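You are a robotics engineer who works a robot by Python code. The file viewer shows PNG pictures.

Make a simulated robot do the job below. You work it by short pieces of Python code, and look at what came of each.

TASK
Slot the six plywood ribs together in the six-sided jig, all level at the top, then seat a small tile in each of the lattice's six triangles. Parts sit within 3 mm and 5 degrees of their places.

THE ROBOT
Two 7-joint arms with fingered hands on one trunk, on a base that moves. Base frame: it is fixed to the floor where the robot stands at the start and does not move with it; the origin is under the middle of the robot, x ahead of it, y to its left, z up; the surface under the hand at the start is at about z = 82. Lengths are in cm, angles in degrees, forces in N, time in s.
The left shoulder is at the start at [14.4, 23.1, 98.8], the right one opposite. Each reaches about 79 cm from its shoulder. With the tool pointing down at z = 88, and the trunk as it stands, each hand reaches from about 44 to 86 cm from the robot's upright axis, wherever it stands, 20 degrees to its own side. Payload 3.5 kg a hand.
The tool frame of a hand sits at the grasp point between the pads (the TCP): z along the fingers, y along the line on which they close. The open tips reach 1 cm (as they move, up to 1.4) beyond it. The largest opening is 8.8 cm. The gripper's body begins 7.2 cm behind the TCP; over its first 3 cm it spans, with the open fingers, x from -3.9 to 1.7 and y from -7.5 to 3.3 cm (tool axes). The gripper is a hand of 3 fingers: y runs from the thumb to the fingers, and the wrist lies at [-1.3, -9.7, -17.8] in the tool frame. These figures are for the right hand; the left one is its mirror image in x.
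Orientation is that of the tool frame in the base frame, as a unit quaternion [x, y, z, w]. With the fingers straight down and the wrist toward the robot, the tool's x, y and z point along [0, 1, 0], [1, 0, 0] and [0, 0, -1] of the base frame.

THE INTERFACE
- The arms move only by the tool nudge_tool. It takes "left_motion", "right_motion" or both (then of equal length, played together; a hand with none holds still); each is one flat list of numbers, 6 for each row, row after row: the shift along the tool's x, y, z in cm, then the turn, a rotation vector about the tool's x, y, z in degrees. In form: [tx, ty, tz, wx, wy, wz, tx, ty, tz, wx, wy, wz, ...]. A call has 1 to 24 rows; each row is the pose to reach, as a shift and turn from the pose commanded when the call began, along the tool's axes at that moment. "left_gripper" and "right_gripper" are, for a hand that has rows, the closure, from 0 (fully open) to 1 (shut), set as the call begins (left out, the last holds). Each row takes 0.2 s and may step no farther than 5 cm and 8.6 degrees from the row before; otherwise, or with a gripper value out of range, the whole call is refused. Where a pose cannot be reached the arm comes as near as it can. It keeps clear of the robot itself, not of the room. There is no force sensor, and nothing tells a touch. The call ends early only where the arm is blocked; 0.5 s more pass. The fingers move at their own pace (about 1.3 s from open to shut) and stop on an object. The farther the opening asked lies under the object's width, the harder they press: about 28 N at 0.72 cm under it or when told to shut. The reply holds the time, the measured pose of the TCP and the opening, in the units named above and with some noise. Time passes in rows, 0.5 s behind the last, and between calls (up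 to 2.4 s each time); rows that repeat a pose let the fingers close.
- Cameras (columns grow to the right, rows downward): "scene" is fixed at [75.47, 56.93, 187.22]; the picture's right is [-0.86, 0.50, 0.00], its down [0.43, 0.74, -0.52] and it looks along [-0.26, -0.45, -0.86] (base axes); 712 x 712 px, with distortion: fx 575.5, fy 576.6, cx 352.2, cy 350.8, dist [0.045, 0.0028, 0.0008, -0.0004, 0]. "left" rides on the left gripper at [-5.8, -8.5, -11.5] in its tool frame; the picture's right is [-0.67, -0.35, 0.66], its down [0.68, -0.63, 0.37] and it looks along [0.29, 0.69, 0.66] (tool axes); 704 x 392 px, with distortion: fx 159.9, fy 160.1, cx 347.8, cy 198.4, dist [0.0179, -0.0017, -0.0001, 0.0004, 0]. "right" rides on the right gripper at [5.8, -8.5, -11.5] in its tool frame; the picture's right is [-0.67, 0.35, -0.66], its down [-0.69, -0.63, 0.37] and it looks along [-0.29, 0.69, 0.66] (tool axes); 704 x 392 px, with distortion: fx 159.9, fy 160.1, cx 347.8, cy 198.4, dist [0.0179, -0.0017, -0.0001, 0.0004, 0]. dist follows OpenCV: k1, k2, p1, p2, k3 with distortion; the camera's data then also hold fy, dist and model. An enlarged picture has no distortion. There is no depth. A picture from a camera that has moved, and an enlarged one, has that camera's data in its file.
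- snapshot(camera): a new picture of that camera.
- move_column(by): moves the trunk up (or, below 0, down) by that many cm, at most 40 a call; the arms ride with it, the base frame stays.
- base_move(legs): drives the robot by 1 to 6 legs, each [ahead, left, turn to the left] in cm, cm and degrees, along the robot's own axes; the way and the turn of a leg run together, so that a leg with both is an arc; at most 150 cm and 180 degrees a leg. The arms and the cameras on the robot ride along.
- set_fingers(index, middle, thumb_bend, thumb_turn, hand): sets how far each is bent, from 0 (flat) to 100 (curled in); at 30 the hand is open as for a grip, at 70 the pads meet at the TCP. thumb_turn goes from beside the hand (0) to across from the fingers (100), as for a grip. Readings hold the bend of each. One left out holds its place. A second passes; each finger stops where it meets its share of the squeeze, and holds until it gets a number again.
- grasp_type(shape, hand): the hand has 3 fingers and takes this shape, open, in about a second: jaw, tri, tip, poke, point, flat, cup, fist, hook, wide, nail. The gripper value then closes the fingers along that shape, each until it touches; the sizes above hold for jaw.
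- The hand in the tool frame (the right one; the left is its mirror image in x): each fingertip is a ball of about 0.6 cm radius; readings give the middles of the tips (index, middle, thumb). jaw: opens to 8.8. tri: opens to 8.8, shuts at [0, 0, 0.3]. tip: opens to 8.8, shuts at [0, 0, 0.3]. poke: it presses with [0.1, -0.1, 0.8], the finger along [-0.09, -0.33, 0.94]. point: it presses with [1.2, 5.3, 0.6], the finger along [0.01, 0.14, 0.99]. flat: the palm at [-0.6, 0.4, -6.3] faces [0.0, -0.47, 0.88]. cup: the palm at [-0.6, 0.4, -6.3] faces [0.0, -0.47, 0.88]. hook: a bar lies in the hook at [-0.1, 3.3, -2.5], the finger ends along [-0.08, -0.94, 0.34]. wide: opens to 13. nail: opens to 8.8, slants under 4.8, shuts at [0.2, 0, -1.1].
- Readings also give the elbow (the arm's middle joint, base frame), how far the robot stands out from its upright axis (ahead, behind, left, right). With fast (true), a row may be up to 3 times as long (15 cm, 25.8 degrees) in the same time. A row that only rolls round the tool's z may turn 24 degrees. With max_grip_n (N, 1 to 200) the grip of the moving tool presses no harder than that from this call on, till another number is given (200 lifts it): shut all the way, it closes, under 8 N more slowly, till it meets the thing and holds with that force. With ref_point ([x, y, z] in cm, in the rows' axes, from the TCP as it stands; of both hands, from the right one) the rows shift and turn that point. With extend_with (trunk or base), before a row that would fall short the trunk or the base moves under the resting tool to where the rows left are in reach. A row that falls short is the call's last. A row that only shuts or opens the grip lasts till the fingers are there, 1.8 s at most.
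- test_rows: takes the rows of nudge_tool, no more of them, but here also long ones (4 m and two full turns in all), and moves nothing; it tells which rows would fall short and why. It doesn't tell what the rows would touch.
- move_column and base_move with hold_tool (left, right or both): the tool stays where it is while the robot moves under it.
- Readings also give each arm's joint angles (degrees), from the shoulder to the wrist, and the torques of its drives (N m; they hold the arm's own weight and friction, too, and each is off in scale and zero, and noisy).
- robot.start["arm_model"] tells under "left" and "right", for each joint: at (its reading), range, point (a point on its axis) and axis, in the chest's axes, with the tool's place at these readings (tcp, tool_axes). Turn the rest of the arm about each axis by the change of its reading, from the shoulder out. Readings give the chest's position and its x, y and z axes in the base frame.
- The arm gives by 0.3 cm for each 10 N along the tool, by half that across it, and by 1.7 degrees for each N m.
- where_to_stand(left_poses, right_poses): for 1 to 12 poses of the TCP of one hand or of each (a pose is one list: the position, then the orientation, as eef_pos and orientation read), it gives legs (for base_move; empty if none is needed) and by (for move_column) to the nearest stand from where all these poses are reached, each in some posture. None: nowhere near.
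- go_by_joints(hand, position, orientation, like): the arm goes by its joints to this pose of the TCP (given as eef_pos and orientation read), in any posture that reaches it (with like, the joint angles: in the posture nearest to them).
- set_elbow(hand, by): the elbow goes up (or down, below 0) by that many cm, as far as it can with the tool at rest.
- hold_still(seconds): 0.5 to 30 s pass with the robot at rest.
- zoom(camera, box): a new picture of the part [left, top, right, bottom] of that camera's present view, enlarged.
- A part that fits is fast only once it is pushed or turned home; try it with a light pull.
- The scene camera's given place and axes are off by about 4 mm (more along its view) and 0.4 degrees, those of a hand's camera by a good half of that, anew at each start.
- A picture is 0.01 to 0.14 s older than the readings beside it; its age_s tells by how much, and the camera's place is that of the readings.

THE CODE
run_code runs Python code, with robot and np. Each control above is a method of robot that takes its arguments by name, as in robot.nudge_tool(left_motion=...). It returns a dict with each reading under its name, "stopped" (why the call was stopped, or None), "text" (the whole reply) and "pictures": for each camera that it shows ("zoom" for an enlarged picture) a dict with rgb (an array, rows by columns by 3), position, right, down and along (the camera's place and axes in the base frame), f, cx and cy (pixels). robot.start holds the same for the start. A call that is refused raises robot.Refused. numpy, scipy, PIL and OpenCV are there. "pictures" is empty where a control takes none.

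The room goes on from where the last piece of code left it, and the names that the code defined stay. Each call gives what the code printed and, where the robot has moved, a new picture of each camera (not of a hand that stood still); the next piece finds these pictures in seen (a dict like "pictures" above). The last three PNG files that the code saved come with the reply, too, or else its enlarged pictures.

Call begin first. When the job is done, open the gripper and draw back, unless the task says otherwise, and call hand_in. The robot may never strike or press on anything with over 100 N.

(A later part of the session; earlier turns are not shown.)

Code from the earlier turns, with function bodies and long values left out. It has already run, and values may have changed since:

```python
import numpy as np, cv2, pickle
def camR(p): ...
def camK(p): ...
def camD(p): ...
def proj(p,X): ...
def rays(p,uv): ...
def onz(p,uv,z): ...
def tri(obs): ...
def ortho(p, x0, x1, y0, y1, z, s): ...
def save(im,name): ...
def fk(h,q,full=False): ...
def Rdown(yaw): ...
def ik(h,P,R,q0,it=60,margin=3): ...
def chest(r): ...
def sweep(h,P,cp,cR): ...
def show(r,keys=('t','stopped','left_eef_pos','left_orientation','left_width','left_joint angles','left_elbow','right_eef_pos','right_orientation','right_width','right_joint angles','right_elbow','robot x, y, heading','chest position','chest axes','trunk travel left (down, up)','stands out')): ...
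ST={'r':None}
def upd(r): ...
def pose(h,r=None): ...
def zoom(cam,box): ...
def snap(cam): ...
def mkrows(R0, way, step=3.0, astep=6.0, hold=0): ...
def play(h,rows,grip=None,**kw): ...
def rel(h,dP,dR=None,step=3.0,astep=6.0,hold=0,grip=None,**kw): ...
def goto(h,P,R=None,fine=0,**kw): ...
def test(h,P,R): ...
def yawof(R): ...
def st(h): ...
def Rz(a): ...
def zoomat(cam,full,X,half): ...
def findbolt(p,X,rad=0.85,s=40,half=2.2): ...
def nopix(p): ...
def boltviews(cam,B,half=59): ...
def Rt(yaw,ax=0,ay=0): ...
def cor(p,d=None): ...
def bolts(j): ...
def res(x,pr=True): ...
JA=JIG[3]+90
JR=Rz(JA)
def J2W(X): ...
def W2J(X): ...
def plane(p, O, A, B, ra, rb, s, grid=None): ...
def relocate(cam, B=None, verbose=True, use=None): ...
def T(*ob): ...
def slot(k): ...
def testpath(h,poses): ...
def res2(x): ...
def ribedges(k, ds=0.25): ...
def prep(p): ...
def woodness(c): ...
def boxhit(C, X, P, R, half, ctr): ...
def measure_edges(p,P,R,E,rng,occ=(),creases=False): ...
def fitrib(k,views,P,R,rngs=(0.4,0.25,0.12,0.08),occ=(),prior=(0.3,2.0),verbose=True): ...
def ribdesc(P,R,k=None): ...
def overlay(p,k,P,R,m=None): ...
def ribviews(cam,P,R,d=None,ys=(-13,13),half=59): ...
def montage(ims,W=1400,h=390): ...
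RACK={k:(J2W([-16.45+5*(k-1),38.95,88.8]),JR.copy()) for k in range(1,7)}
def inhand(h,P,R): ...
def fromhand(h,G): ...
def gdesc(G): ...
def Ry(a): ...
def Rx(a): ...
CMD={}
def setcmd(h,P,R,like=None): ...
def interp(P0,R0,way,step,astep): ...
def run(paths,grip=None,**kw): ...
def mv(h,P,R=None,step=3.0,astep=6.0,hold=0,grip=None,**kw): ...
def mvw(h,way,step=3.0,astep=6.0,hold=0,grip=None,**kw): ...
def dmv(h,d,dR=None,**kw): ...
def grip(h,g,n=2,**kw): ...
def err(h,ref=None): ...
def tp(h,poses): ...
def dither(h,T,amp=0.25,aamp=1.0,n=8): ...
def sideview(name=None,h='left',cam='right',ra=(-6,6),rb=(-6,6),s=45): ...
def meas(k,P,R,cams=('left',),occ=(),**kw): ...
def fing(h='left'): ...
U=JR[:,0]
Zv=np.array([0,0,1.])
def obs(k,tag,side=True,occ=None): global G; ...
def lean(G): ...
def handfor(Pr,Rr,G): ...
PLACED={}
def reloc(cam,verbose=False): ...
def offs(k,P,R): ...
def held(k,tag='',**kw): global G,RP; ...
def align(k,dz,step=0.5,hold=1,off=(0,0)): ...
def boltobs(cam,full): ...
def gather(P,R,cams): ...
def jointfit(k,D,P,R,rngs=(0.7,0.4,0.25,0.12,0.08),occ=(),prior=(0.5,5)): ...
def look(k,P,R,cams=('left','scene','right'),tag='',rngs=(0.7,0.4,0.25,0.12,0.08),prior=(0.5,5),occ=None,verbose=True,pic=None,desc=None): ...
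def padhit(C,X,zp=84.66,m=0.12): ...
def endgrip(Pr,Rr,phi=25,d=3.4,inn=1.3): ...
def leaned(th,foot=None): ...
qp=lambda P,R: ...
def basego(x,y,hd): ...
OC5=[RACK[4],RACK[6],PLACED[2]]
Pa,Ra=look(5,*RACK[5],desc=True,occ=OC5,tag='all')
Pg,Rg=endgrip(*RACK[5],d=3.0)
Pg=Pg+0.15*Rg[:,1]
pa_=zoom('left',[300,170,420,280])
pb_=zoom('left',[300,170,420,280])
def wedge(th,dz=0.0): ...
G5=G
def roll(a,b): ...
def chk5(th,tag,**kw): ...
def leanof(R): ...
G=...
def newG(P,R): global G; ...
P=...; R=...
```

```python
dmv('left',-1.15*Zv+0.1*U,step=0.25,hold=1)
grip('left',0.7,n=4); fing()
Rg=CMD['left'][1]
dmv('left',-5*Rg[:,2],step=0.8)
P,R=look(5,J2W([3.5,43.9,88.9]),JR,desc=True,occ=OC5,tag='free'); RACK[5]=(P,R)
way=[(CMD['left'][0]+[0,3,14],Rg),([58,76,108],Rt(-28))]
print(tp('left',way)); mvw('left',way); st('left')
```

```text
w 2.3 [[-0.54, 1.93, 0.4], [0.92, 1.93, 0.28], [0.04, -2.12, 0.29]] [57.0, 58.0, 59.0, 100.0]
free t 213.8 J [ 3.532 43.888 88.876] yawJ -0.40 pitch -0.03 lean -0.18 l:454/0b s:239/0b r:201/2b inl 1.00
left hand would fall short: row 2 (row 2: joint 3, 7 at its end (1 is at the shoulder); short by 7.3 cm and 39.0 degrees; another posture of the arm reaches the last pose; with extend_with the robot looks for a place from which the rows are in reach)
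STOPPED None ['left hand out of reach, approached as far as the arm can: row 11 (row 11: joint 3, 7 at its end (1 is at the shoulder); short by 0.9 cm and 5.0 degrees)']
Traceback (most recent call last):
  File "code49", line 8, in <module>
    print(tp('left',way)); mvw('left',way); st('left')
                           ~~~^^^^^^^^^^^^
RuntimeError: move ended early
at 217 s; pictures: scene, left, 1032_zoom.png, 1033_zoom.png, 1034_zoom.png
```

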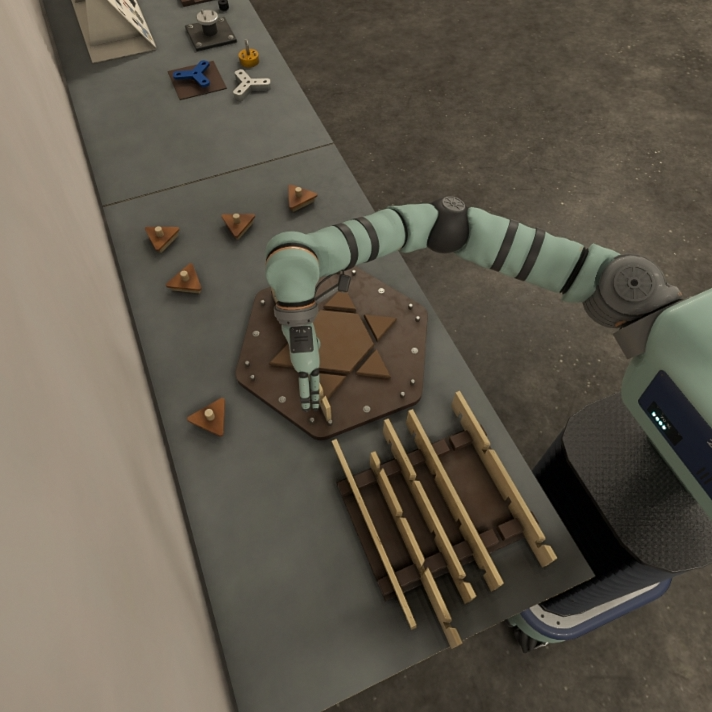

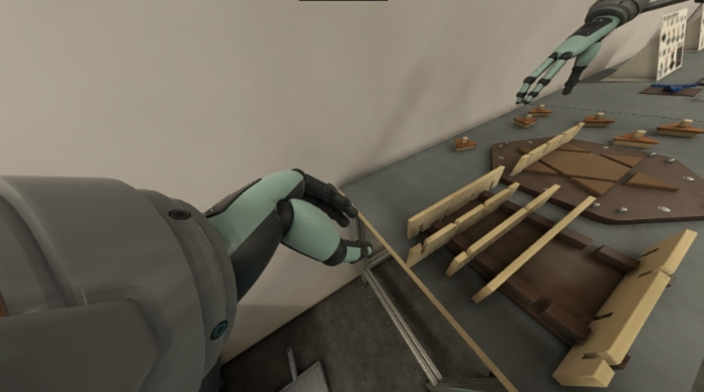

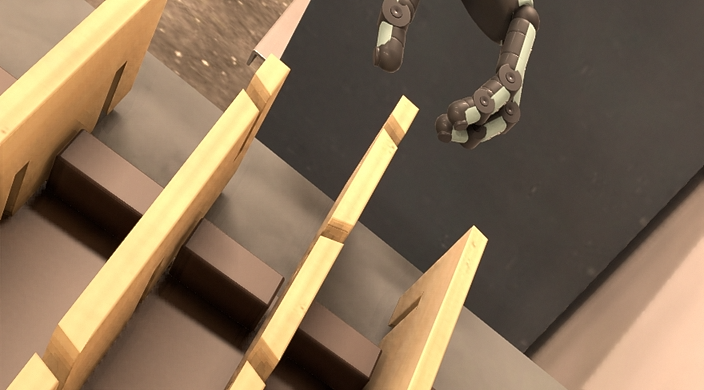

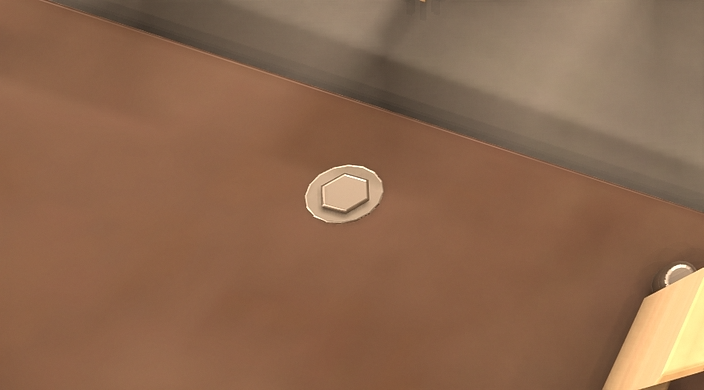

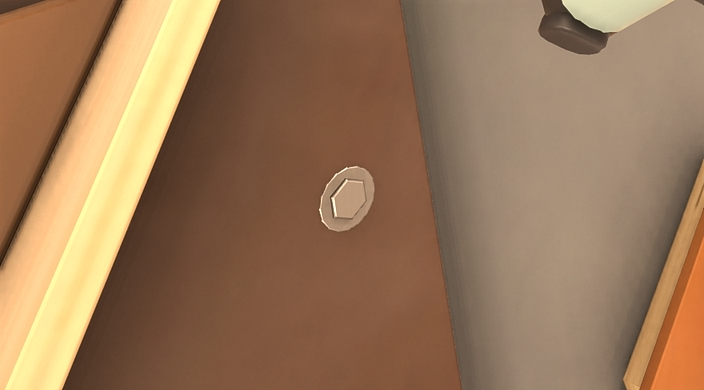

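```python
basego(-8,3,0); st('left'); st('right')
setcmd('right',[48,-32,104],Rt(72))
c=RACK[5][0]; setcmd('left',c+[0,0,14],Rt(JA)); st('left')
RACK[5]=look(5,*RACK[5],desc=True,occ=OC5,tag='5')
```

```text
None [-8.2, 2.59, -0.3] [-5.03, 2.37, 111.64]
left t 222.5 P [ 44.01  24.32 104.78] yaw -8.74 tilt [ -2.45 -37.47] w 2.3 q [148.3, 86.4, -148.4, 112.6, -24.6, 19.6, 171.9] elb [11.53, 48.86, 129.34]
right t 222.5 P [ 51.83 -29.87 103.97] yaw 71.81 tilt [-0.13 -0.1 ] w 8.78 q [85.9, 69.7, -55.5, 62.7, -91.0, 100.3, 91.3] elb [21.54, -42.77, 115.55]
left t 225.4 P [ 55.53  42.3  102.89] yaw -8.03 tilt [ 0.15 -0.17] w 2.3 q [131.0, 75.5, -137.1, 76.2, -61.5, 41.4, 167.5] elb [17.89, 46.22, 128.17]
5 t 225.4 J [ 3.54  43.901 88.895] yawJ -0.41 pitch 0.00 lean -0.04 l:304/2b s:223/0b r:346/6b inl 1.00
at 225 s; pictures: scene, right, left, 1058_zoom.png, 1059_zoom.png, 1060_zoom.png
```

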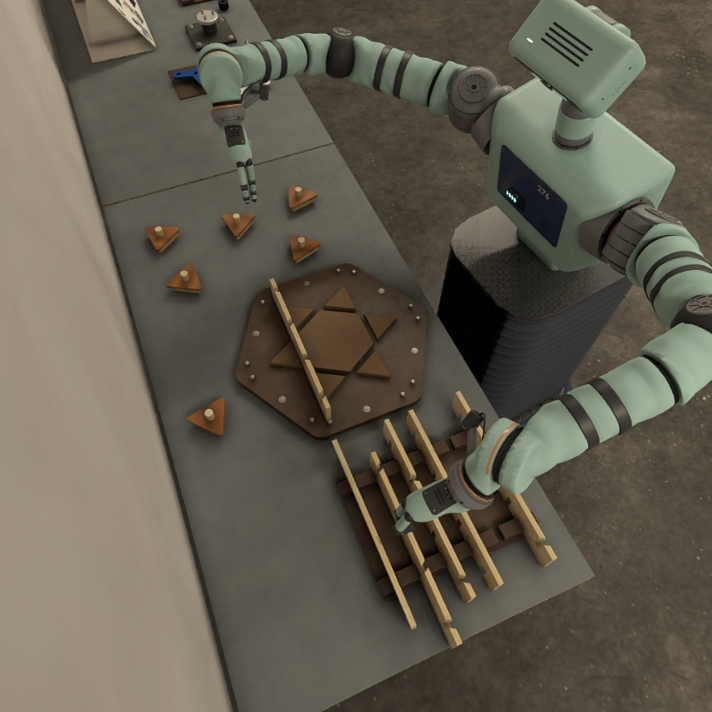

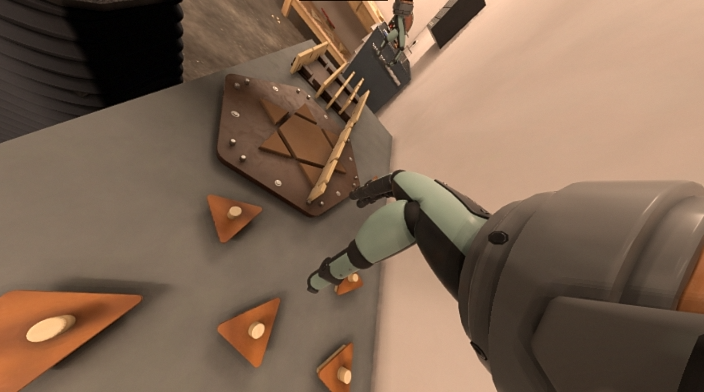

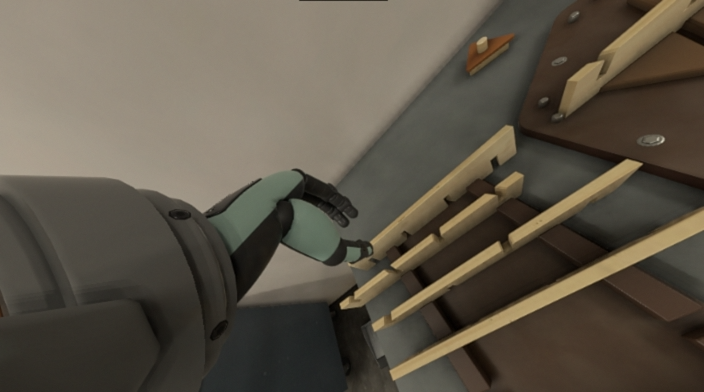

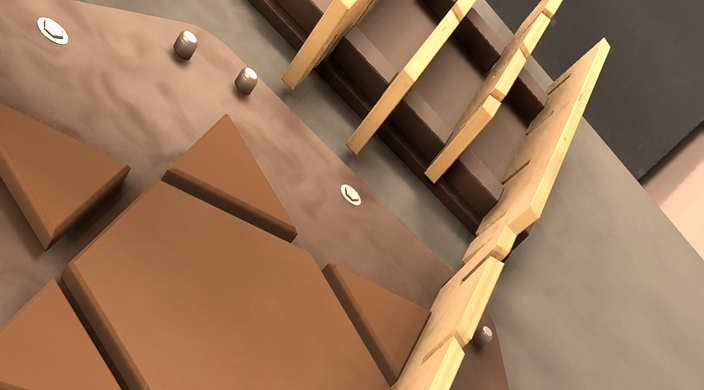

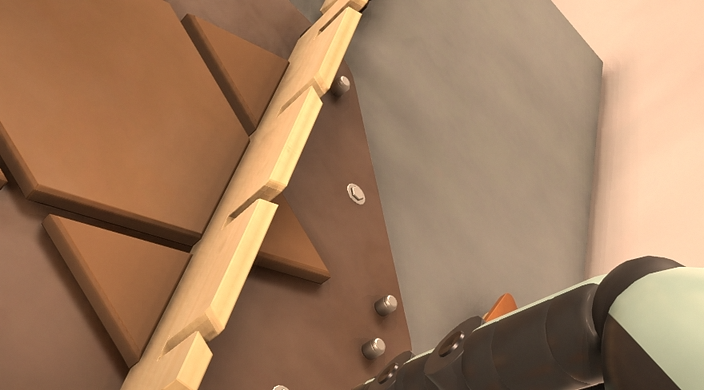

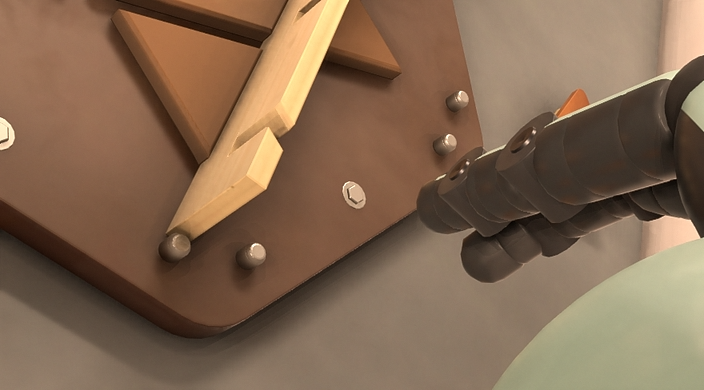

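```python
mv('left',[52,38,114],Rt(JA))
setcmd('left',[52,38,114],Rt(JA),like=[105,85,-85,85,120,-75,40]); st('left')
lib13=r'''
def occs(k): return [RACK[j] for j in RACK if j!=k and j not in PLACED]+[PLACED[j] for j in PLACED if j!=k]
def heldL(k,tag,rngs=(0.6,0.4,0.25,0.12,0.08)):
    # left camera only: quick check of the rib in the hand
    global G
    P,R=CMD['left'][0]+CMD['left'][1]@G[0],CMD['left'][1]@G[1]
    VW=ribviews('left',P,R,ys=(-13,-5,11),half=70)
    P,R,M=fitrib(k,VW,P,R,occ=occs(k),verbose=False,rngs=rngs,prior=(0.5,5)); n=sum(len(m[0]) for m in M if m is not None)
    G=(CMD['left'][1].T@(P-CMD['left'][0]),CMD['left'][1].T@R); r=ST['r']
    print(tag,'t',r['t'],ribdesc(P,R),'|',gdesc(G),'n',n,'w',r['left_width'],r['left_bend'])
    return n
def pick1(k):
    global G
    P,R=RACK[k]; yw=np.degrees(np.arctan2(R[1,0],R[0,0])); foot=P+R@[0,0,-6]
    c=np.r_[foot[:2],88.9]+0.2*U
    mvw('left',[(c+[0,0,6],Rt(yw))],grip=0.7,max_grip_n=6)
    mv('left',c+[0,0,2],step=1.5); mv('left',c+[0,0,-1.95],step=0.8,hold=1)
    newG(P,R); heldL(k,'open')
    grip('left',1.0,max_grip_n=6); upd(robot.hold_still(seconds=1)); heldL(k,'6N'); fing()
    dmv('left',0.7*Zv,step=0.25,hold=1); heldL(k,'up.7')
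    grip('left',1.0,max_grip_n=10); upd(robot.hold_still(seconds=1.5)); heldL(k,'10N'); fing()
    p=zoom('left',[300,170,420,280]); return p
def pick2(k):
    for dz in (0.7,0.7,0.6):
        dmv('left',dz*Zv,step=0.25,hold=1); n=heldL(k,'up')
        if abs(lean(G)[0])>5 or n<100: raise RuntimeError('rib leans')
    upd(robot.hold_still(seconds=2)); n=heldL(k,'wait')
    if abs(lean(G)[0])>5 or n<100: raise RuntimeError('rib leans')
    dmv('left',6*Zv,step=0.6,hold=1); heldL(k,'high')
'''
open('lib13.py','w').write(lib13); exec(lib13)
p=pick1(5); save(p['rgb'],'a.png')
```

```text
left t 230.3 P [ 52.05  37.94 113.91] yaw -8.03 tilt [ 0.15 -0.17] w 2.31 q [111.5, 84.6, -80.7, 82.8, 121.3, -81.2, 40.2] elb [15.8, 49.48, 123.93]
open t 234.7 J [ 3.567 43.869 88.888] yawJ -0.31 pitch 0.13 lean -0.12 | in hand [-0.033 -0.178 -1.938] rot [-0.121  0.135 -0.103] n 173 w 2.31 [57.0, 58.0, 59.0, 100.0]
6N t 237.2 J [ 4.054 43.895 88.942] yawJ 0.11 pitch 0.13 lean 5.79 | in hand [-0.005  0.309 -1.992] rot [ 5.795  0.101 -0.51 ] n 132 w 0.22 [67.0, 67.0, 70.0, 100.0]
  w 0.22 [[-0.61, 0.92, 0.33], [0.99, 0.82, 0.38], [-0.04, -0.91, 0.2]] [67.0, 67.0, 70.0, 100.0]
up.7 t 238.2 J [ 4.073 43.947 89.511] yawJ -0.13 pitch -0.66 lean 5.75 | in hand [ 0.048  0.327 -1.861] rot [ 5.747 -0.673 -0.308] n 154 w 0.16 [67.0, 67.0, 70.0, 100.0]
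10N t 240.1 J [ 4.058 43.927 89.525] yawJ -0.09 pitch -0.65 lean 5.37 | in hand [ 0.028  0.313 -1.875] rot [ 5.372 -0.663 -0.347] n 160 w 0.25 [68.0, 68.0, 70.0, 100.0]
  w 0.25 [[-0.64, 0.79, 0.38], [0.97, 0.9, 0.31], [-0.02, -0.83, 0.27]] [68.0, 68.0, 70.0, 100.0]
at 240 s; pictures: scene, left, a.png
```

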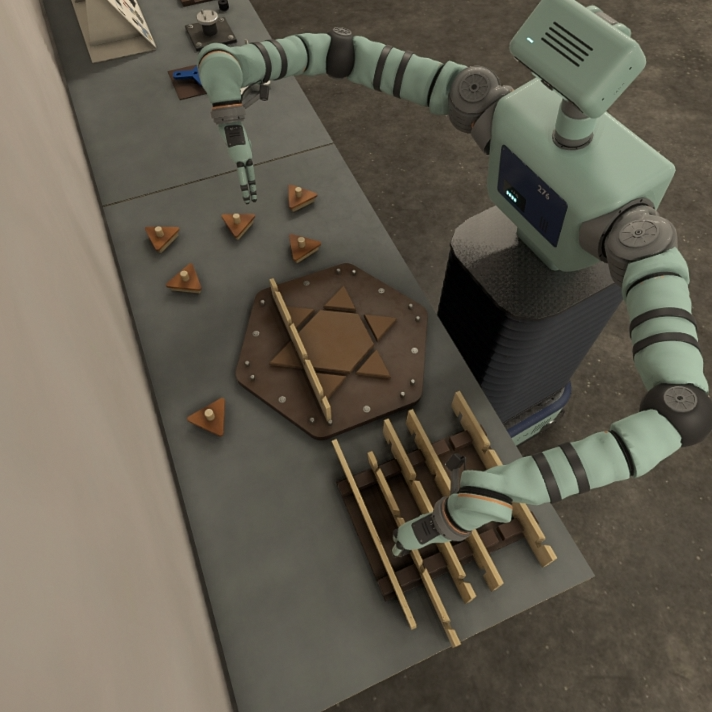

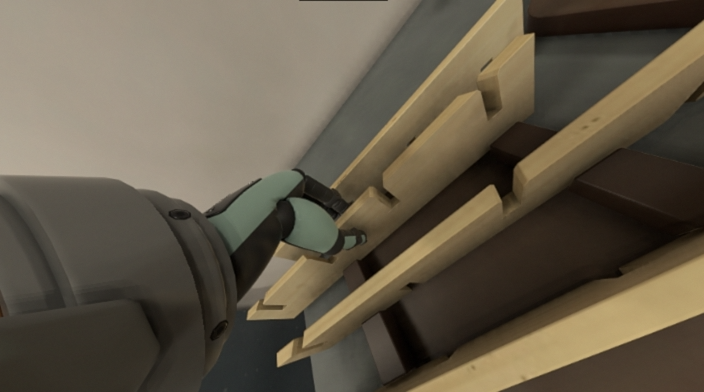

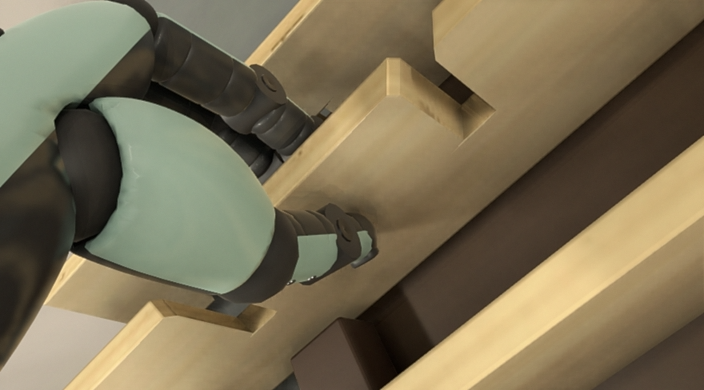

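```python
dmv('left',-0.7*Zv,step=0.25,hold=1); grip('left',0.7,n=4,max_grip_n=6); heldL(5,'open'); fing()
dmv('left',-(0.12-G[0][1])*U,step=0.3,hold=2); heldL(5,'shifted')
grip('left',1.0,max_grip_n=6); upd(robot.hold_still(seconds=1)); heldL(5,'6N'); fing()
p=zoom('left',[300,170,420,280]); save(p['rgb'],'a.png')
```

```text
open t 243.0 J [ 3.322 43.772 88.869] yawJ -0.02 pitch -0.12 lean -0.01 | in hand [-0.133 -0.422 -1.919] rot [-0.006 -0.119 -0.391] n 164 w 2.43 [58.0, 58.0, 59.0, 100.0]
  w 2.43 [[-0.7, 1.9, 0.27], [0.87, 1.86, 0.27], [0.04, -1.99, 0.25]] [58.0, 58.0, 59.0, 100.0]
shifted t 243.9 J [ 3.224 43.854 88.894] yawJ 0.11 pitch 0.07 lean 0.04 | in hand [-0.047  0.021 -1.944] rot [ 0.045  0.074 -0.523] n 151 w 2.43 [58.0, 58.0, 59.0, 100.0]
6N t 246.3 J [ 3.087 43.876 88.911] yawJ 0.08 pitch 0.05 lean -1.62 | in hand [-0.026 -0.115 -1.961] rot [-1.616  0.057 -0.489] n 164 w 0.33 [66.0, 68.0, 68.0, 100.0]
  w 0.33 [[-0.54, 0.82, 0.39], [0.9, 0.87, 0.33], [0.0, -0.89, 0.27]] [66.0, 68.0, 68.0, 100.0]
at 246 s; pictures: scene, left, a.png
```

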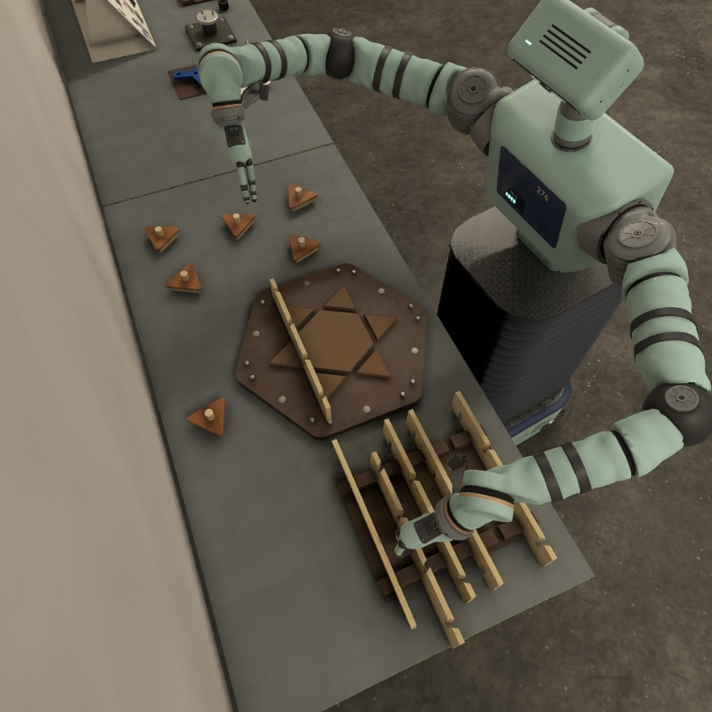

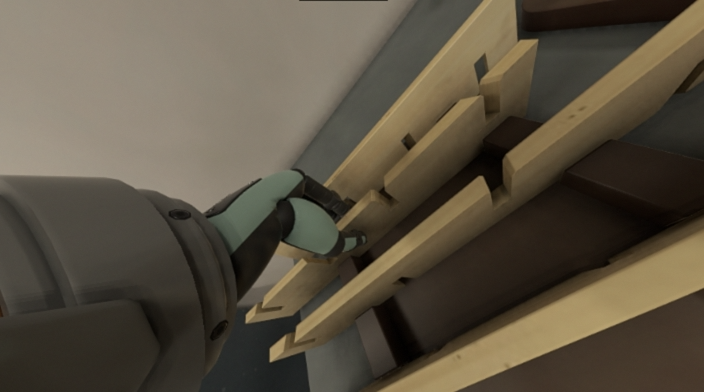

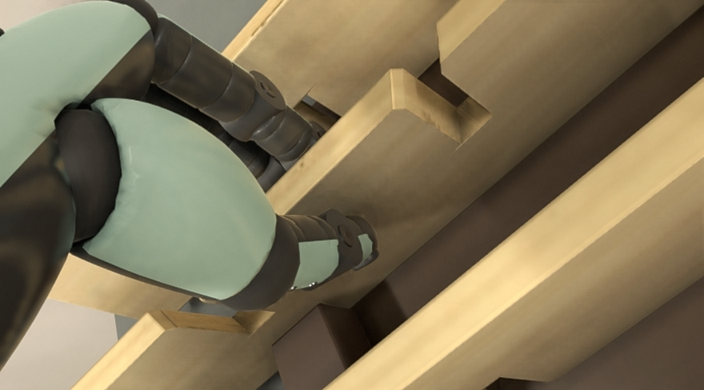

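```python
i0=sideview(s=35)
dmv('left',0.7*Zv,step=0.25,hold=1); heldL(5,'up.7')
upd(robot.hold_still(seconds=3)); heldL(5,'wait')
grip('left',1.0,max_grip_n=10); upd(robot.hold_still(seconds=1.5)); heldL(5,'10N'); fing()
upd(robot.hold_still(seconds=5)); heldL(5,'wait'); fing()
i1=sideview(s=35); save(np.hstack([i0,i1]),'a.png')
```

```text
up.7 t 247.2 J [ 3.069 44.041 89.366] yawJ -0.01 pitch 1.61 lean -1.55 | in hand [ 0.138 -0.135 -1.716] rot [-1.545  1.611 -0.418] n 173 w 0.33 [66.0, 68.0, 68.0, 100.0]
wait t 250.2 J [ 3.25  43.922 89.526] yawJ -0.09 pitch 1.84 lean -1.25 | in hand [ 0.021  0.048 -1.876] rot [-1.246  1.847 -0.335] n 166 w 0.43 [67.0, 68.0, 68.0, 100.0]
10N t 252.2 J [ 3.301 43.932 89.533] yawJ -0.10 pitch 1.76 lean -0.66 | in hand [ 0.031  0.098 -1.883] rot [-0.659  1.764 -0.317] n 174 w 0.37 [67.0, 68.0, 68.0, 100.0]
  w 0.37 [[-0.54, 0.82, 0.39], [0.97, 0.89, 0.23], [0.02, -0.93, 0.18]] [67.0, 68.0, 68.0, 100.0]
wait t 257.2 J [ 3.303 43.92  89.529] yawJ -0.08 pitch 1.77 lean -0.63 | in hand [ 0.019  0.101 -1.879] rot [-0.624  1.776 -0.341] n 161 w 0.37 [67.0, 68.0, 68.0, 100.0]
  w 0.37 [[-0.54, 0.82, 0.39], [0.97, 0.89, 0.23], [0.02, -0.93, 0.18]] [67.0, 68.0, 68.0, 100.0]
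at 257 s; pictures: scene, left, a.png
```

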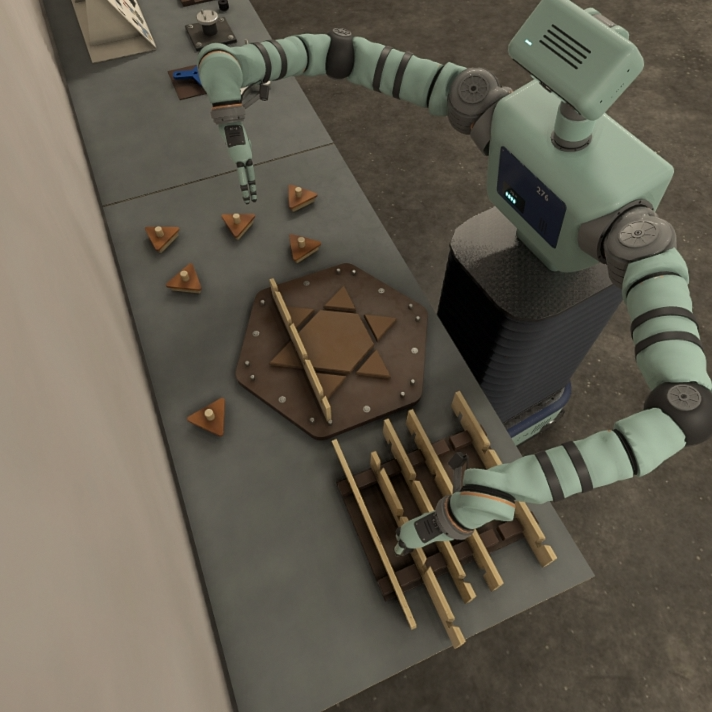

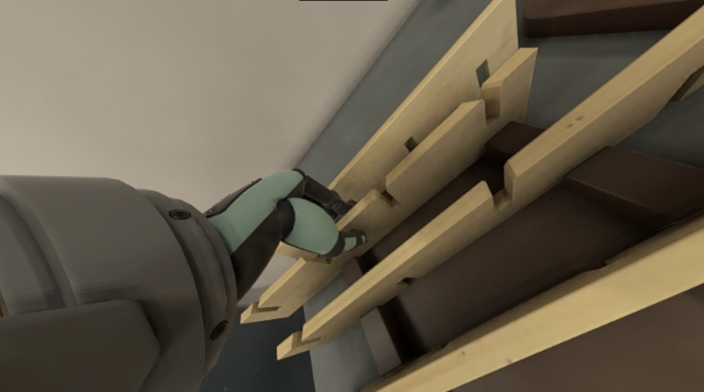

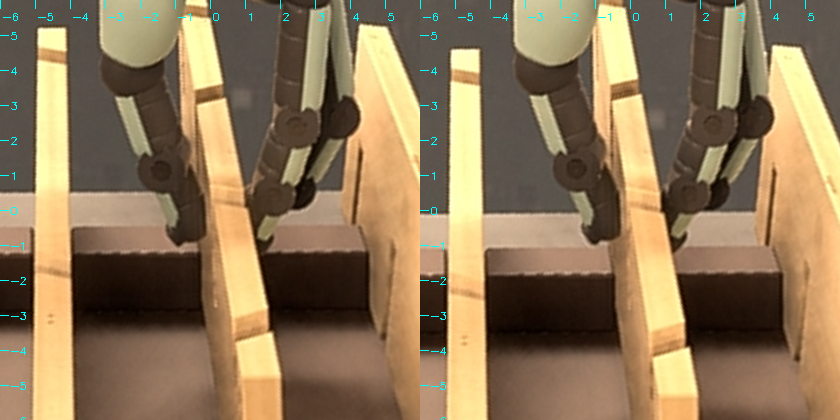

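```python
def camintool(h):
    r=upd(robot.hold_still(seconds=0.5)); p=snap(h); P,R=pose(h)
    return R.T@(p['position']-P),R.T@camR(p).T
print(camintool('left')[0])
dmv('left',-0.7*Zv,step=0.25,hold=1); print(camintool('left')[0])
grip('left',0.7,n=4,max_grip_n=6); heldL(5,'open'); print(camintool('left')[0])
ims=[]
base=CMD['left'][0].copy(); print(W2J(base))
for du in (-0.3,-0.15):
    mv('left',base+du*U,step=0.3,hold=2); heldL(5,'open %.2f'%du)
    grip('left',1.0,max_grip_n=6); upd(robot.hold_still(seconds=1)); heldL(5,'6N'); fing(); print(camintool('left')[0])
    ims.append(sideview(s=35))
    ft=ST['r']['left_fingertips']
    if ft[0][1]<0.62 and ft[2][1]<-1.0: print('flat'); break
    grip('left',0.7,n=4)
save(np.hstack(ims),'a.png')
```

```text
[ -5.698  -8.546 -11.475]
[ -5.687  -8.351 -11.411]
open t 261.1 J [ 3.521 43.954 88.828] yawJ -0.05 pitch 0.03 lean -0.05 | in hand [ 0.055  0.318 -1.878] rot [-0.055  0.029 -0.359] n 161 w 2.43 [58.0, 58.0, 59.0, 100.0]
[ -5.672  -8.368 -11.406]
[ 3.203 43.902 86.95 ]
open -0.30 t 262.3 J [ 3.463 43.926 88.833] yawJ -0.03 pitch -0.06 lean -0.05 | in hand [ 0.029  0.56  -1.883] rot [-0.049 -0.059 -0.38 ] n 155 w 2.43 [58.0, 58.0, 59.0, 100.0]
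6N t 265.0 J [ 2.958 43.884 88.857] yawJ 0.04 pitch 0.08 lean -6.69 | in hand [-0.017  0.055 -1.907] rot [-6.685  0.109 -0.45 ] n 159 w 0.35 [66.0, 65.0, 70.0, 100.0]
  w 0.35 [[-0.42, 0.99, 0.34], [0.82, 1.11, 0.39], [0.0, -0.78, 0.28]] [66.0, 65.0, 70.0, 100.0]
[ -5.849  -8.489 -11.57 ]
open -0.15 t 268.5 J [ 3.488 44.011 88.873] yawJ 0.08 pitch 0.06 lean 0.04 | in hand [ 0.112  0.434 -1.923] rot [ 0.043  0.056 -0.483] n 164 w 2.55 [59.0, 58.0, 59.0, 100.0]
6N t 271.1 J [ 2.963 43.984 88.926] yawJ 0.11 pitch 0.14 lean -5.06 | in hand [ 0.082 -0.09  -1.976] rot [-5.061  0.166 -0.522] n 157 w 0.7 [68.0, 67.0, 68.0, 100.0]
  w 0.7 [[-0.49, 0.91, 0.3], [1.01, 0.92, 0.41], [-0.05, -0.8, 0.17]] [68.0, 67.0, 68.0, 100.0]
[ -5.8    -8.481 -11.525]
at 274 s; pictures: scene, left, a.png
```

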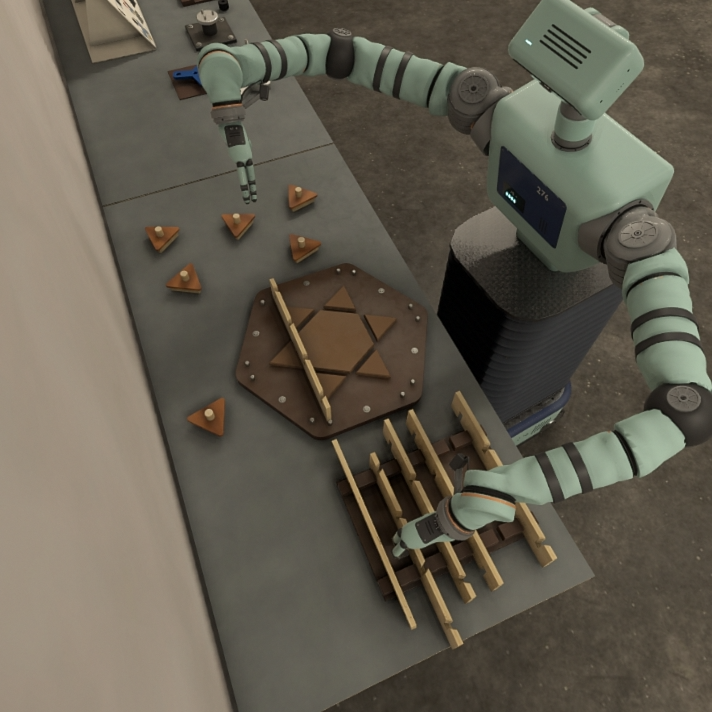

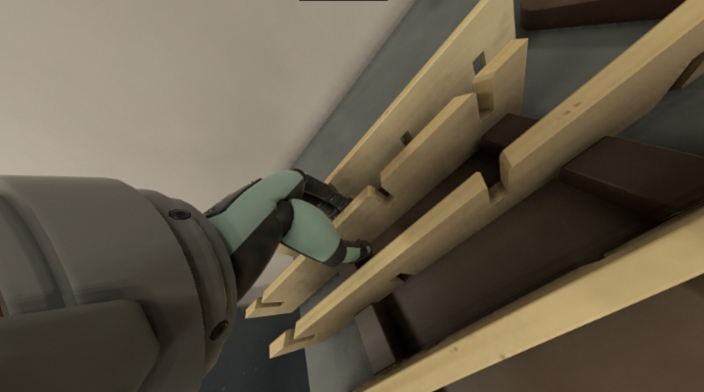

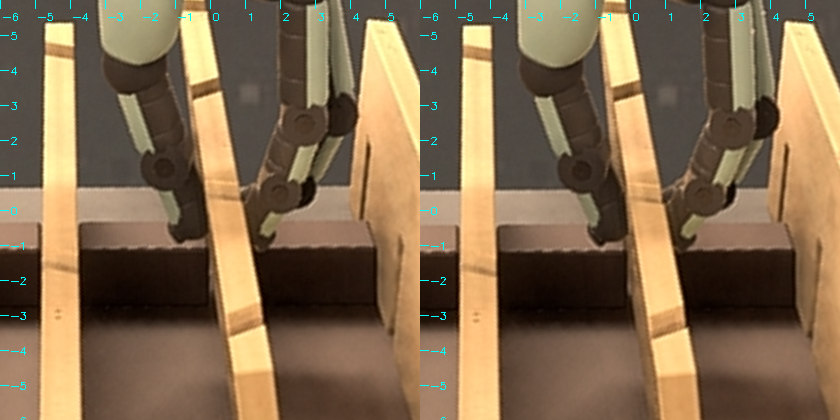

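```python
ims=[]
for u in (4.1,3.9,3.45):
    mv('left',J2W([u,43.9,86.95]),step=0.3,hold=2); heldL(5,'open %.2f'%u)
    grip('left',1.0,max_grip_n=6); upd(robot.hold_still(seconds=1)); heldL(5,'6N'); fing()
    ims.append(sideview(s=35))
    ft=ST['r']['left_fingertips']
    if ft[0][1]<0.62 and ft[2][1]<-1.0: print('flat'); break
    grip('left',0.7,n=4)
save(np.hstack(ims),'a.png')
```

```text
open 4.10 t 275.1 J [ 3.434 43.241 88.965] yawJ 0.37 pitch 0.64 lean -7.45 | in hand [-0.664 -0.661 -2.015] rot [-7.445  0.691 -0.815] n 97 w 2.46 [58.0, 59.0, 59.0, 100.0]
6N t 277.8 J [ 3.505 43.235 89.162] yawJ 3.94 pitch 5.23 lean -2.19 | in hand [-0.669 -0.591 -2.212] rot [-1.988  5.312 -4.441] n 24 w 0.19 [70.0, 71.0, 64.0, 100.0]
  w 0.19 [[-0.48, 0.27, 0.26], [0.9, 0.39, 0.15], [0.01, -1.49, 0.28]] [70.0, 71.0, 64.0, 100.0]
flat
at 278 s; pictures: scene, left, a.png
```

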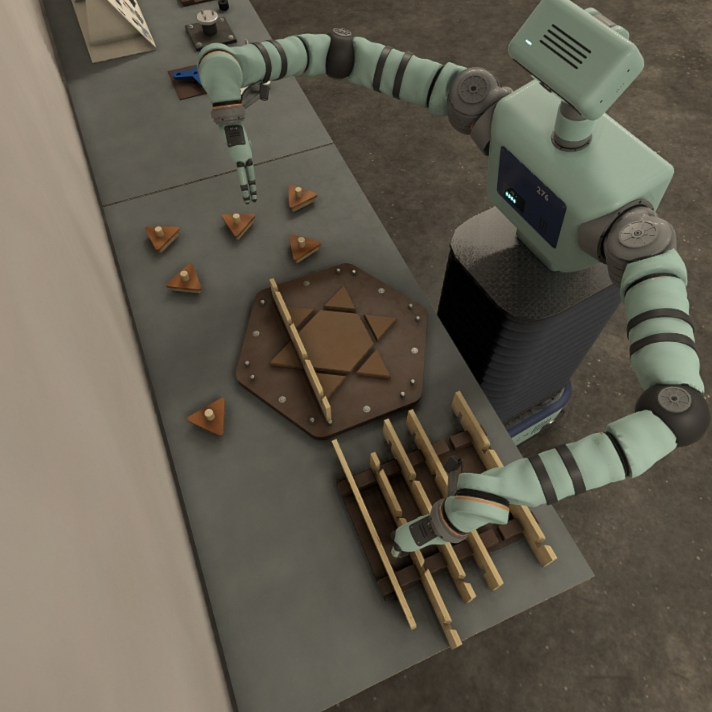

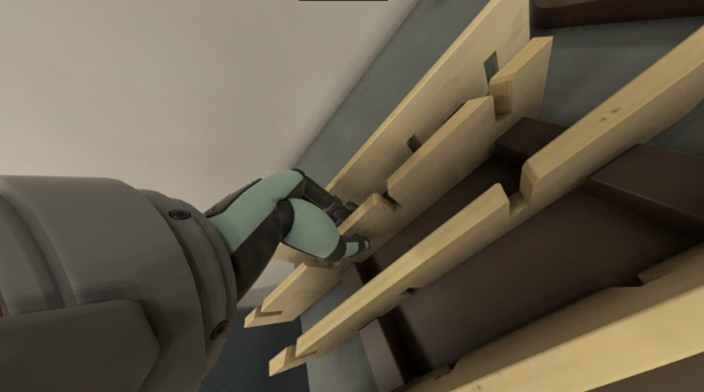

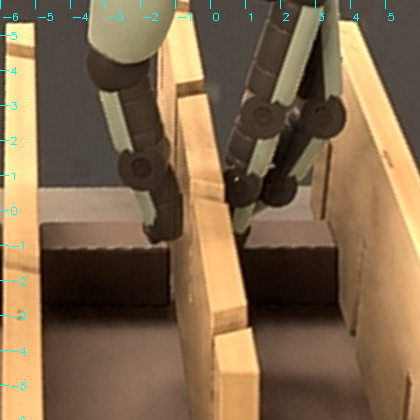

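```python
newG(*RACK[5]); heldL(5,'refit',rngs=(0.8,0.6,0.4,0.25,0.12,0.08))
dmv('left',0.7*Zv,step=0.25,hold=1); heldL(5,'up.7'); fing()
grip('left',1.0,max_grip_n=10); upd(robot.hold_still(seconds=1.5)); heldL(5,'10N'); fing()
upd(robot.hold_still(seconds=4)); heldL(5,'wait'); fing()
save(sideview(s=35),'a.png')
```

```text
refit t 277.8 J [ 3.687 43.969 88.838] yawJ -0.48 pitch 0.10 lean 0.90 | in hand [ 0.066 -0.414 -1.888] rot [0.905 0.104 0.07 ] n 151 w 0.19 [70.0, 71.0, 64.0, 100.0]
up.7 t 278.8 J [ 3.594 43.946 89.655] yawJ -0.62 pitch -0.53 lean 0.97 | in hand [ 0.042 -0.506 -2.005] rot [ 0.968 -0.527  0.209] n 167 w 0.18 [70.0, 71.0, 64.0, 100.0]
  w 0.18 [[-0.48, 0.27, 0.26], [0.9, 0.39, 0.15], [0.01, -1.49, 0.28]] [70.0, 71.0, 64.0, 100.0]
10N t 281.0 J [ 3.604 44.049 89.663] yawJ -0.67 pitch 0.63 lean 1.07 | in hand [ 0.145 -0.497 -2.013] rot [1.069 0.637 0.265] n 164 w 0.15 [70.0, 71.0, 64.0, 100.0]
  w 0.15 [[-0.39, 0.24, 0.21], [0.92, 0.31, 0.16], [0.14, -1.41, 0.3]] [70.0, 71.0, 64.0, 100.0]
wait t 285.0 J [ 3.639 43.921 89.663] yawJ -0.62 pitch 0.04 lean 1.43 | in hand [ 0.018 -0.461 -2.013] rot [1.43  0.039 0.208] n 171 w 0.14 [70.0, 71.0, 63.0, 100.0]
  w 0.14 [[-0.83, 0.17, 0.22], [0.92, 0.31, 0.16], [-0.1, -1.37, 0.27]] [70.0, 71.0, 63.0, 100.0]
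at 285 s; pictures: scene, left, a.png
```

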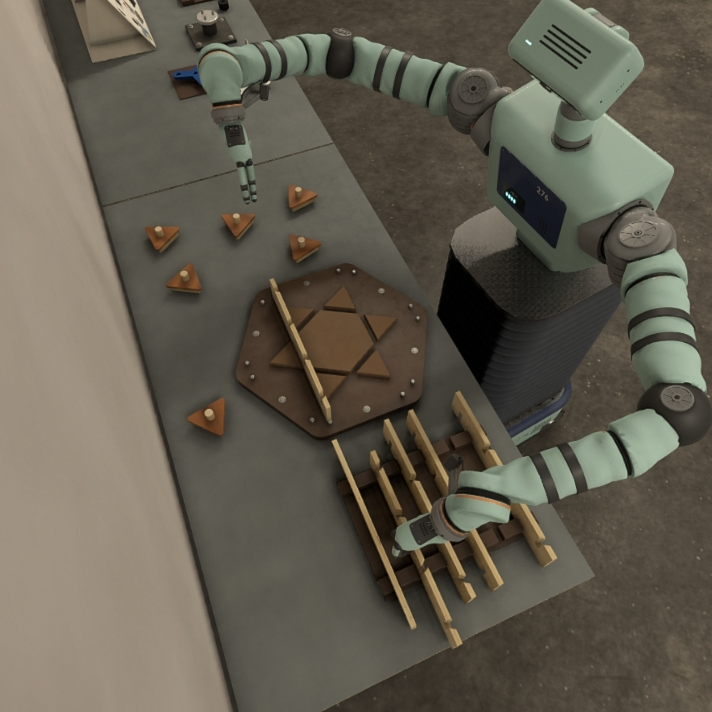

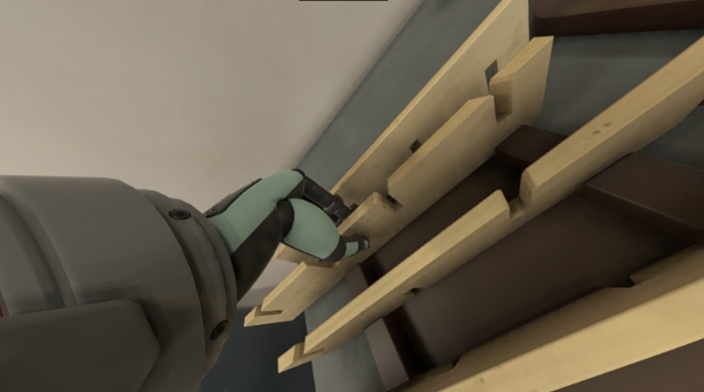

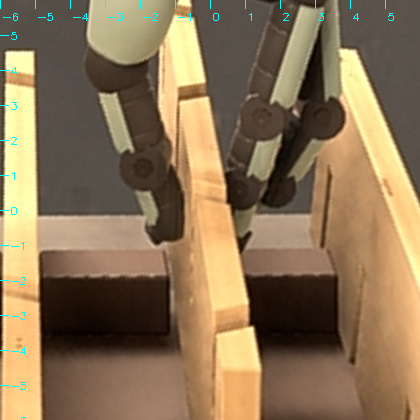

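```python
pick2(5); fing()
```

```text
up t 286.1 J [ 3.623 43.746 90.508] yawJ -0.64 pitch 0.31 lean 0.72 | in hand [-0.158 -0.476 -2.158] rot [0.719 0.313 0.229] n 185 w 0.0 [70.0, 72.0, 63.0, 100.0]
up t 287.0 J [ 3.56  46.275 90.894] yawJ -4.52 pitch -4.18 lean 1.61 | in hand [ 2.371 -0.557 -1.844] rot [ 1.763 -4.116  4.055] n 135 w 0.01 [70.0, 71.0, 63.0, 100.0]
Traceback (most recent call last):
  File "code57", line 2, in <module>
    pick2(5); fing()
    ~~~~~^^^
ValueError: need at least one array to concatenate
at 288 s; pictures: scene, left, 1229_zoom.png, 1230_zoom.png, 1231_zoom.png
```

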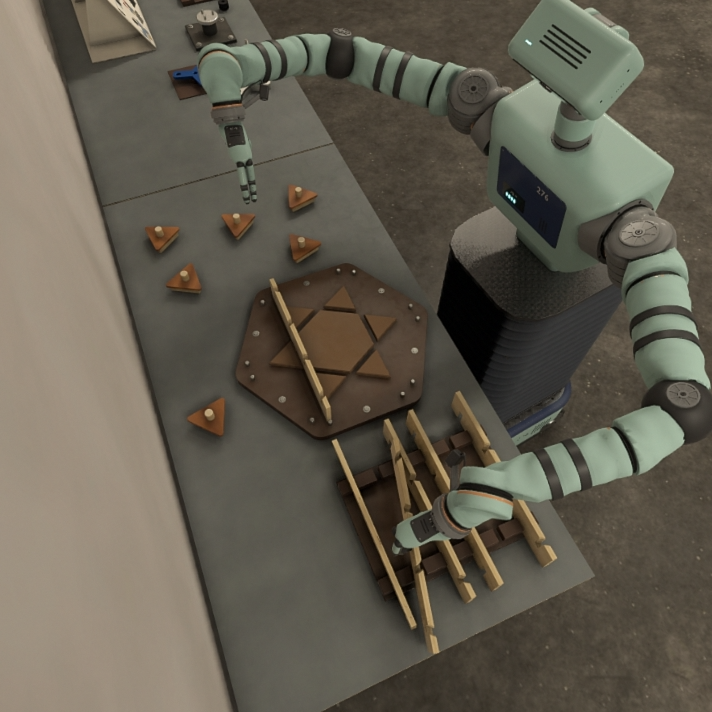

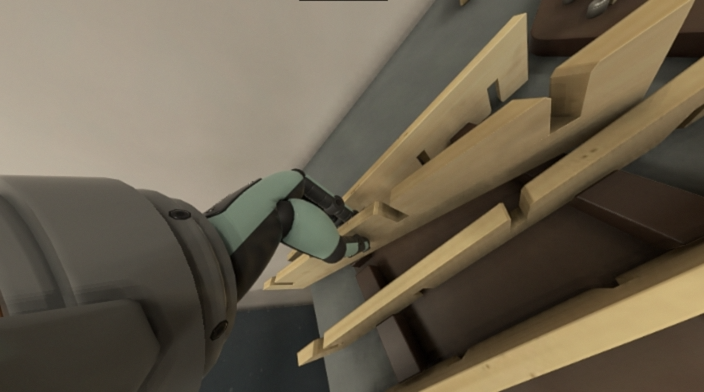

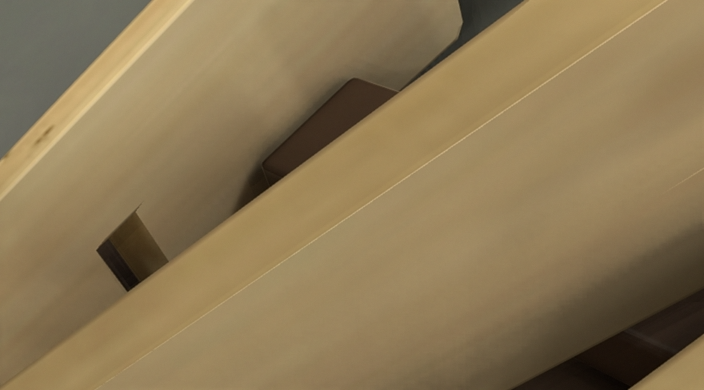

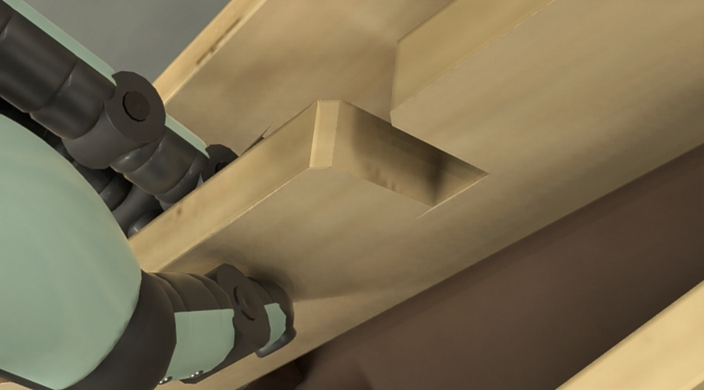

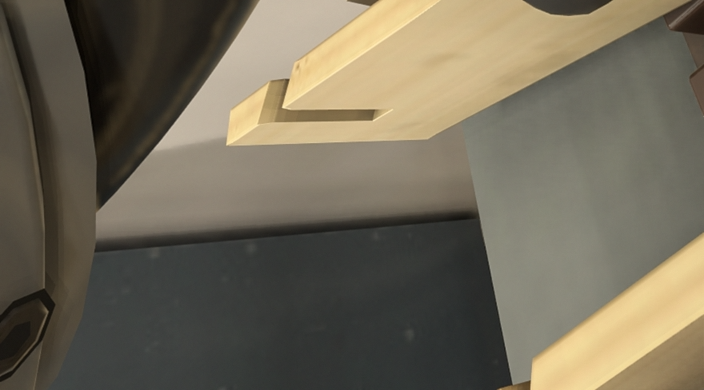

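```python
fing(); st('left')
fS=cor(snap('scene')); fL=cor(snap('left')); fR=cor(snap('right'))
s1=cor(zoom('scene',[345,400,465,520])); s2=cor(zoom('scene',[370,560,490,680])); r1=cor(zoomat('right',fR,J2W([2,40,89]),59))
save(s1['rgb'],'a.png'); save(s2['rgb'],'b.png'); save(r1['rgb'],'c.png')
```

```text
w 0.11 [[-0.88, -0.08, 0.26], [0.86, 0.5, 0.23], [-0.1, -1.56, 0.31]] [71.0, 71.0, 63.0, 100.0]
left t 288.1 P [56.12 42.11 89.47] yaw -8.44 tilt [ 0.24 -0.1 ] w 0.11 q [82.6, 77.3, -82.5, 76.7, 104.1, -45.4, 24.0] elb [19.0, 50.19, 114.2]
at 288 s; pictures: a.png, b.png, c.png
```

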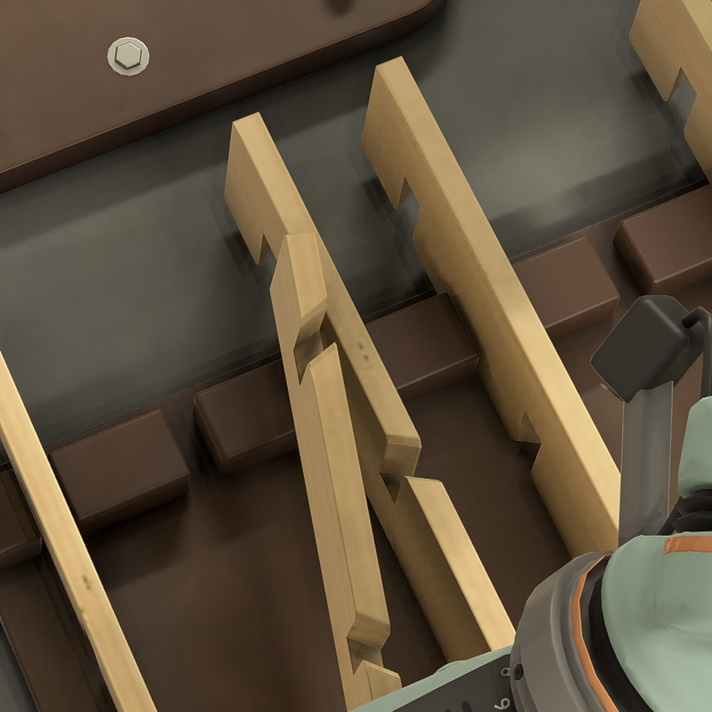

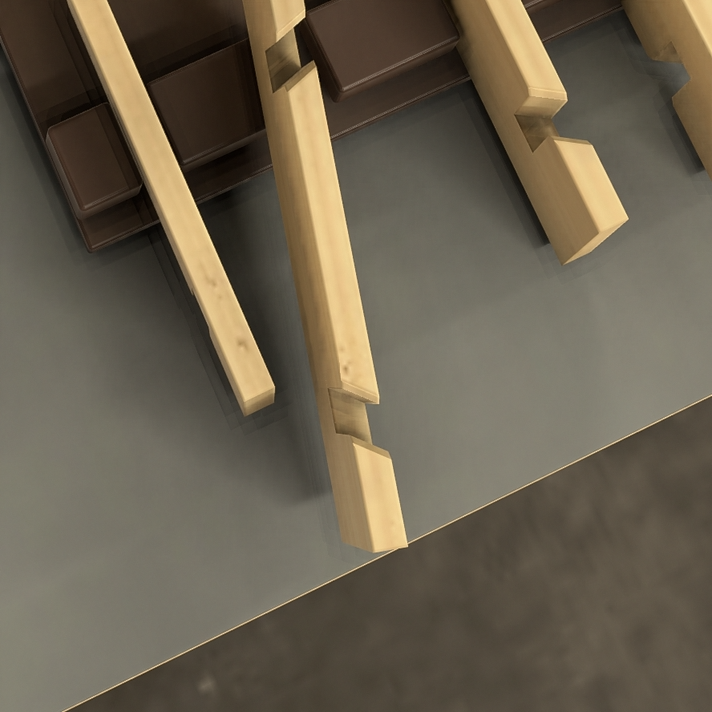

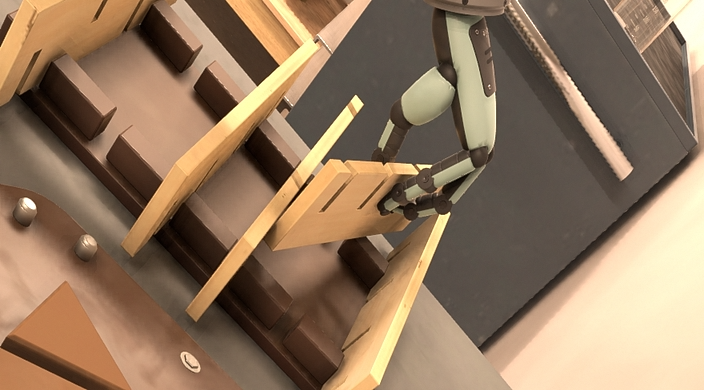

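```python
a=T((s1,(300,233)),(r1,(336,160))); 
P0=J2W([3.5,43.9,91.45])
best=None
D=gather(P0,JR@Rz(-14),('left','scene','right'))
for yw,pt in [(-14,0),(-14.5,-2)]:
    P,R,VW,info=jointfit(5,D,P0,JR@Rz(yw)@Rx(pt),(0.8,0.6,0.4,0.25,0.12,0.08),occs(5),(0.7,6)); print(ribdesc(P,R),info)
    print('feet',[W2J(P+R@[0,y,-6]) for y in (-16.5,-14,4,16.5)])
save(montage([overlay(p,5,P,R) for p in VW],h=260),'a.png')
```

```text
[-0.337 28.382 93.566] [0.019, 0.019]
J [ 3.631 44.185 91.501] yawJ -14.10 pitch -6.28 lean 0.25 l:184/0b s:213/0b r:626/6b inl 1.00
feet [array([-0.544, 27.646, 87.341]), array([ 0.061, 30.057, 87.068]), array([ 4.412, 47.412, 85.1  ]), array([ 7.434, 59.463, 83.733])]
J [ 3.631 44.186 91.5  ] yawJ -14.10 pitch -6.28 lean 0.24 l:183/0b s:215/0b r:618/6b inl 1.00
feet [array([-0.542, 27.647, 87.342]), array([ 0.062, 30.057, 87.068]), array([ 4.413, 47.412, 85.099]), array([ 7.435, 59.464, 83.731])]
at 288 s; pictures: a.png
```

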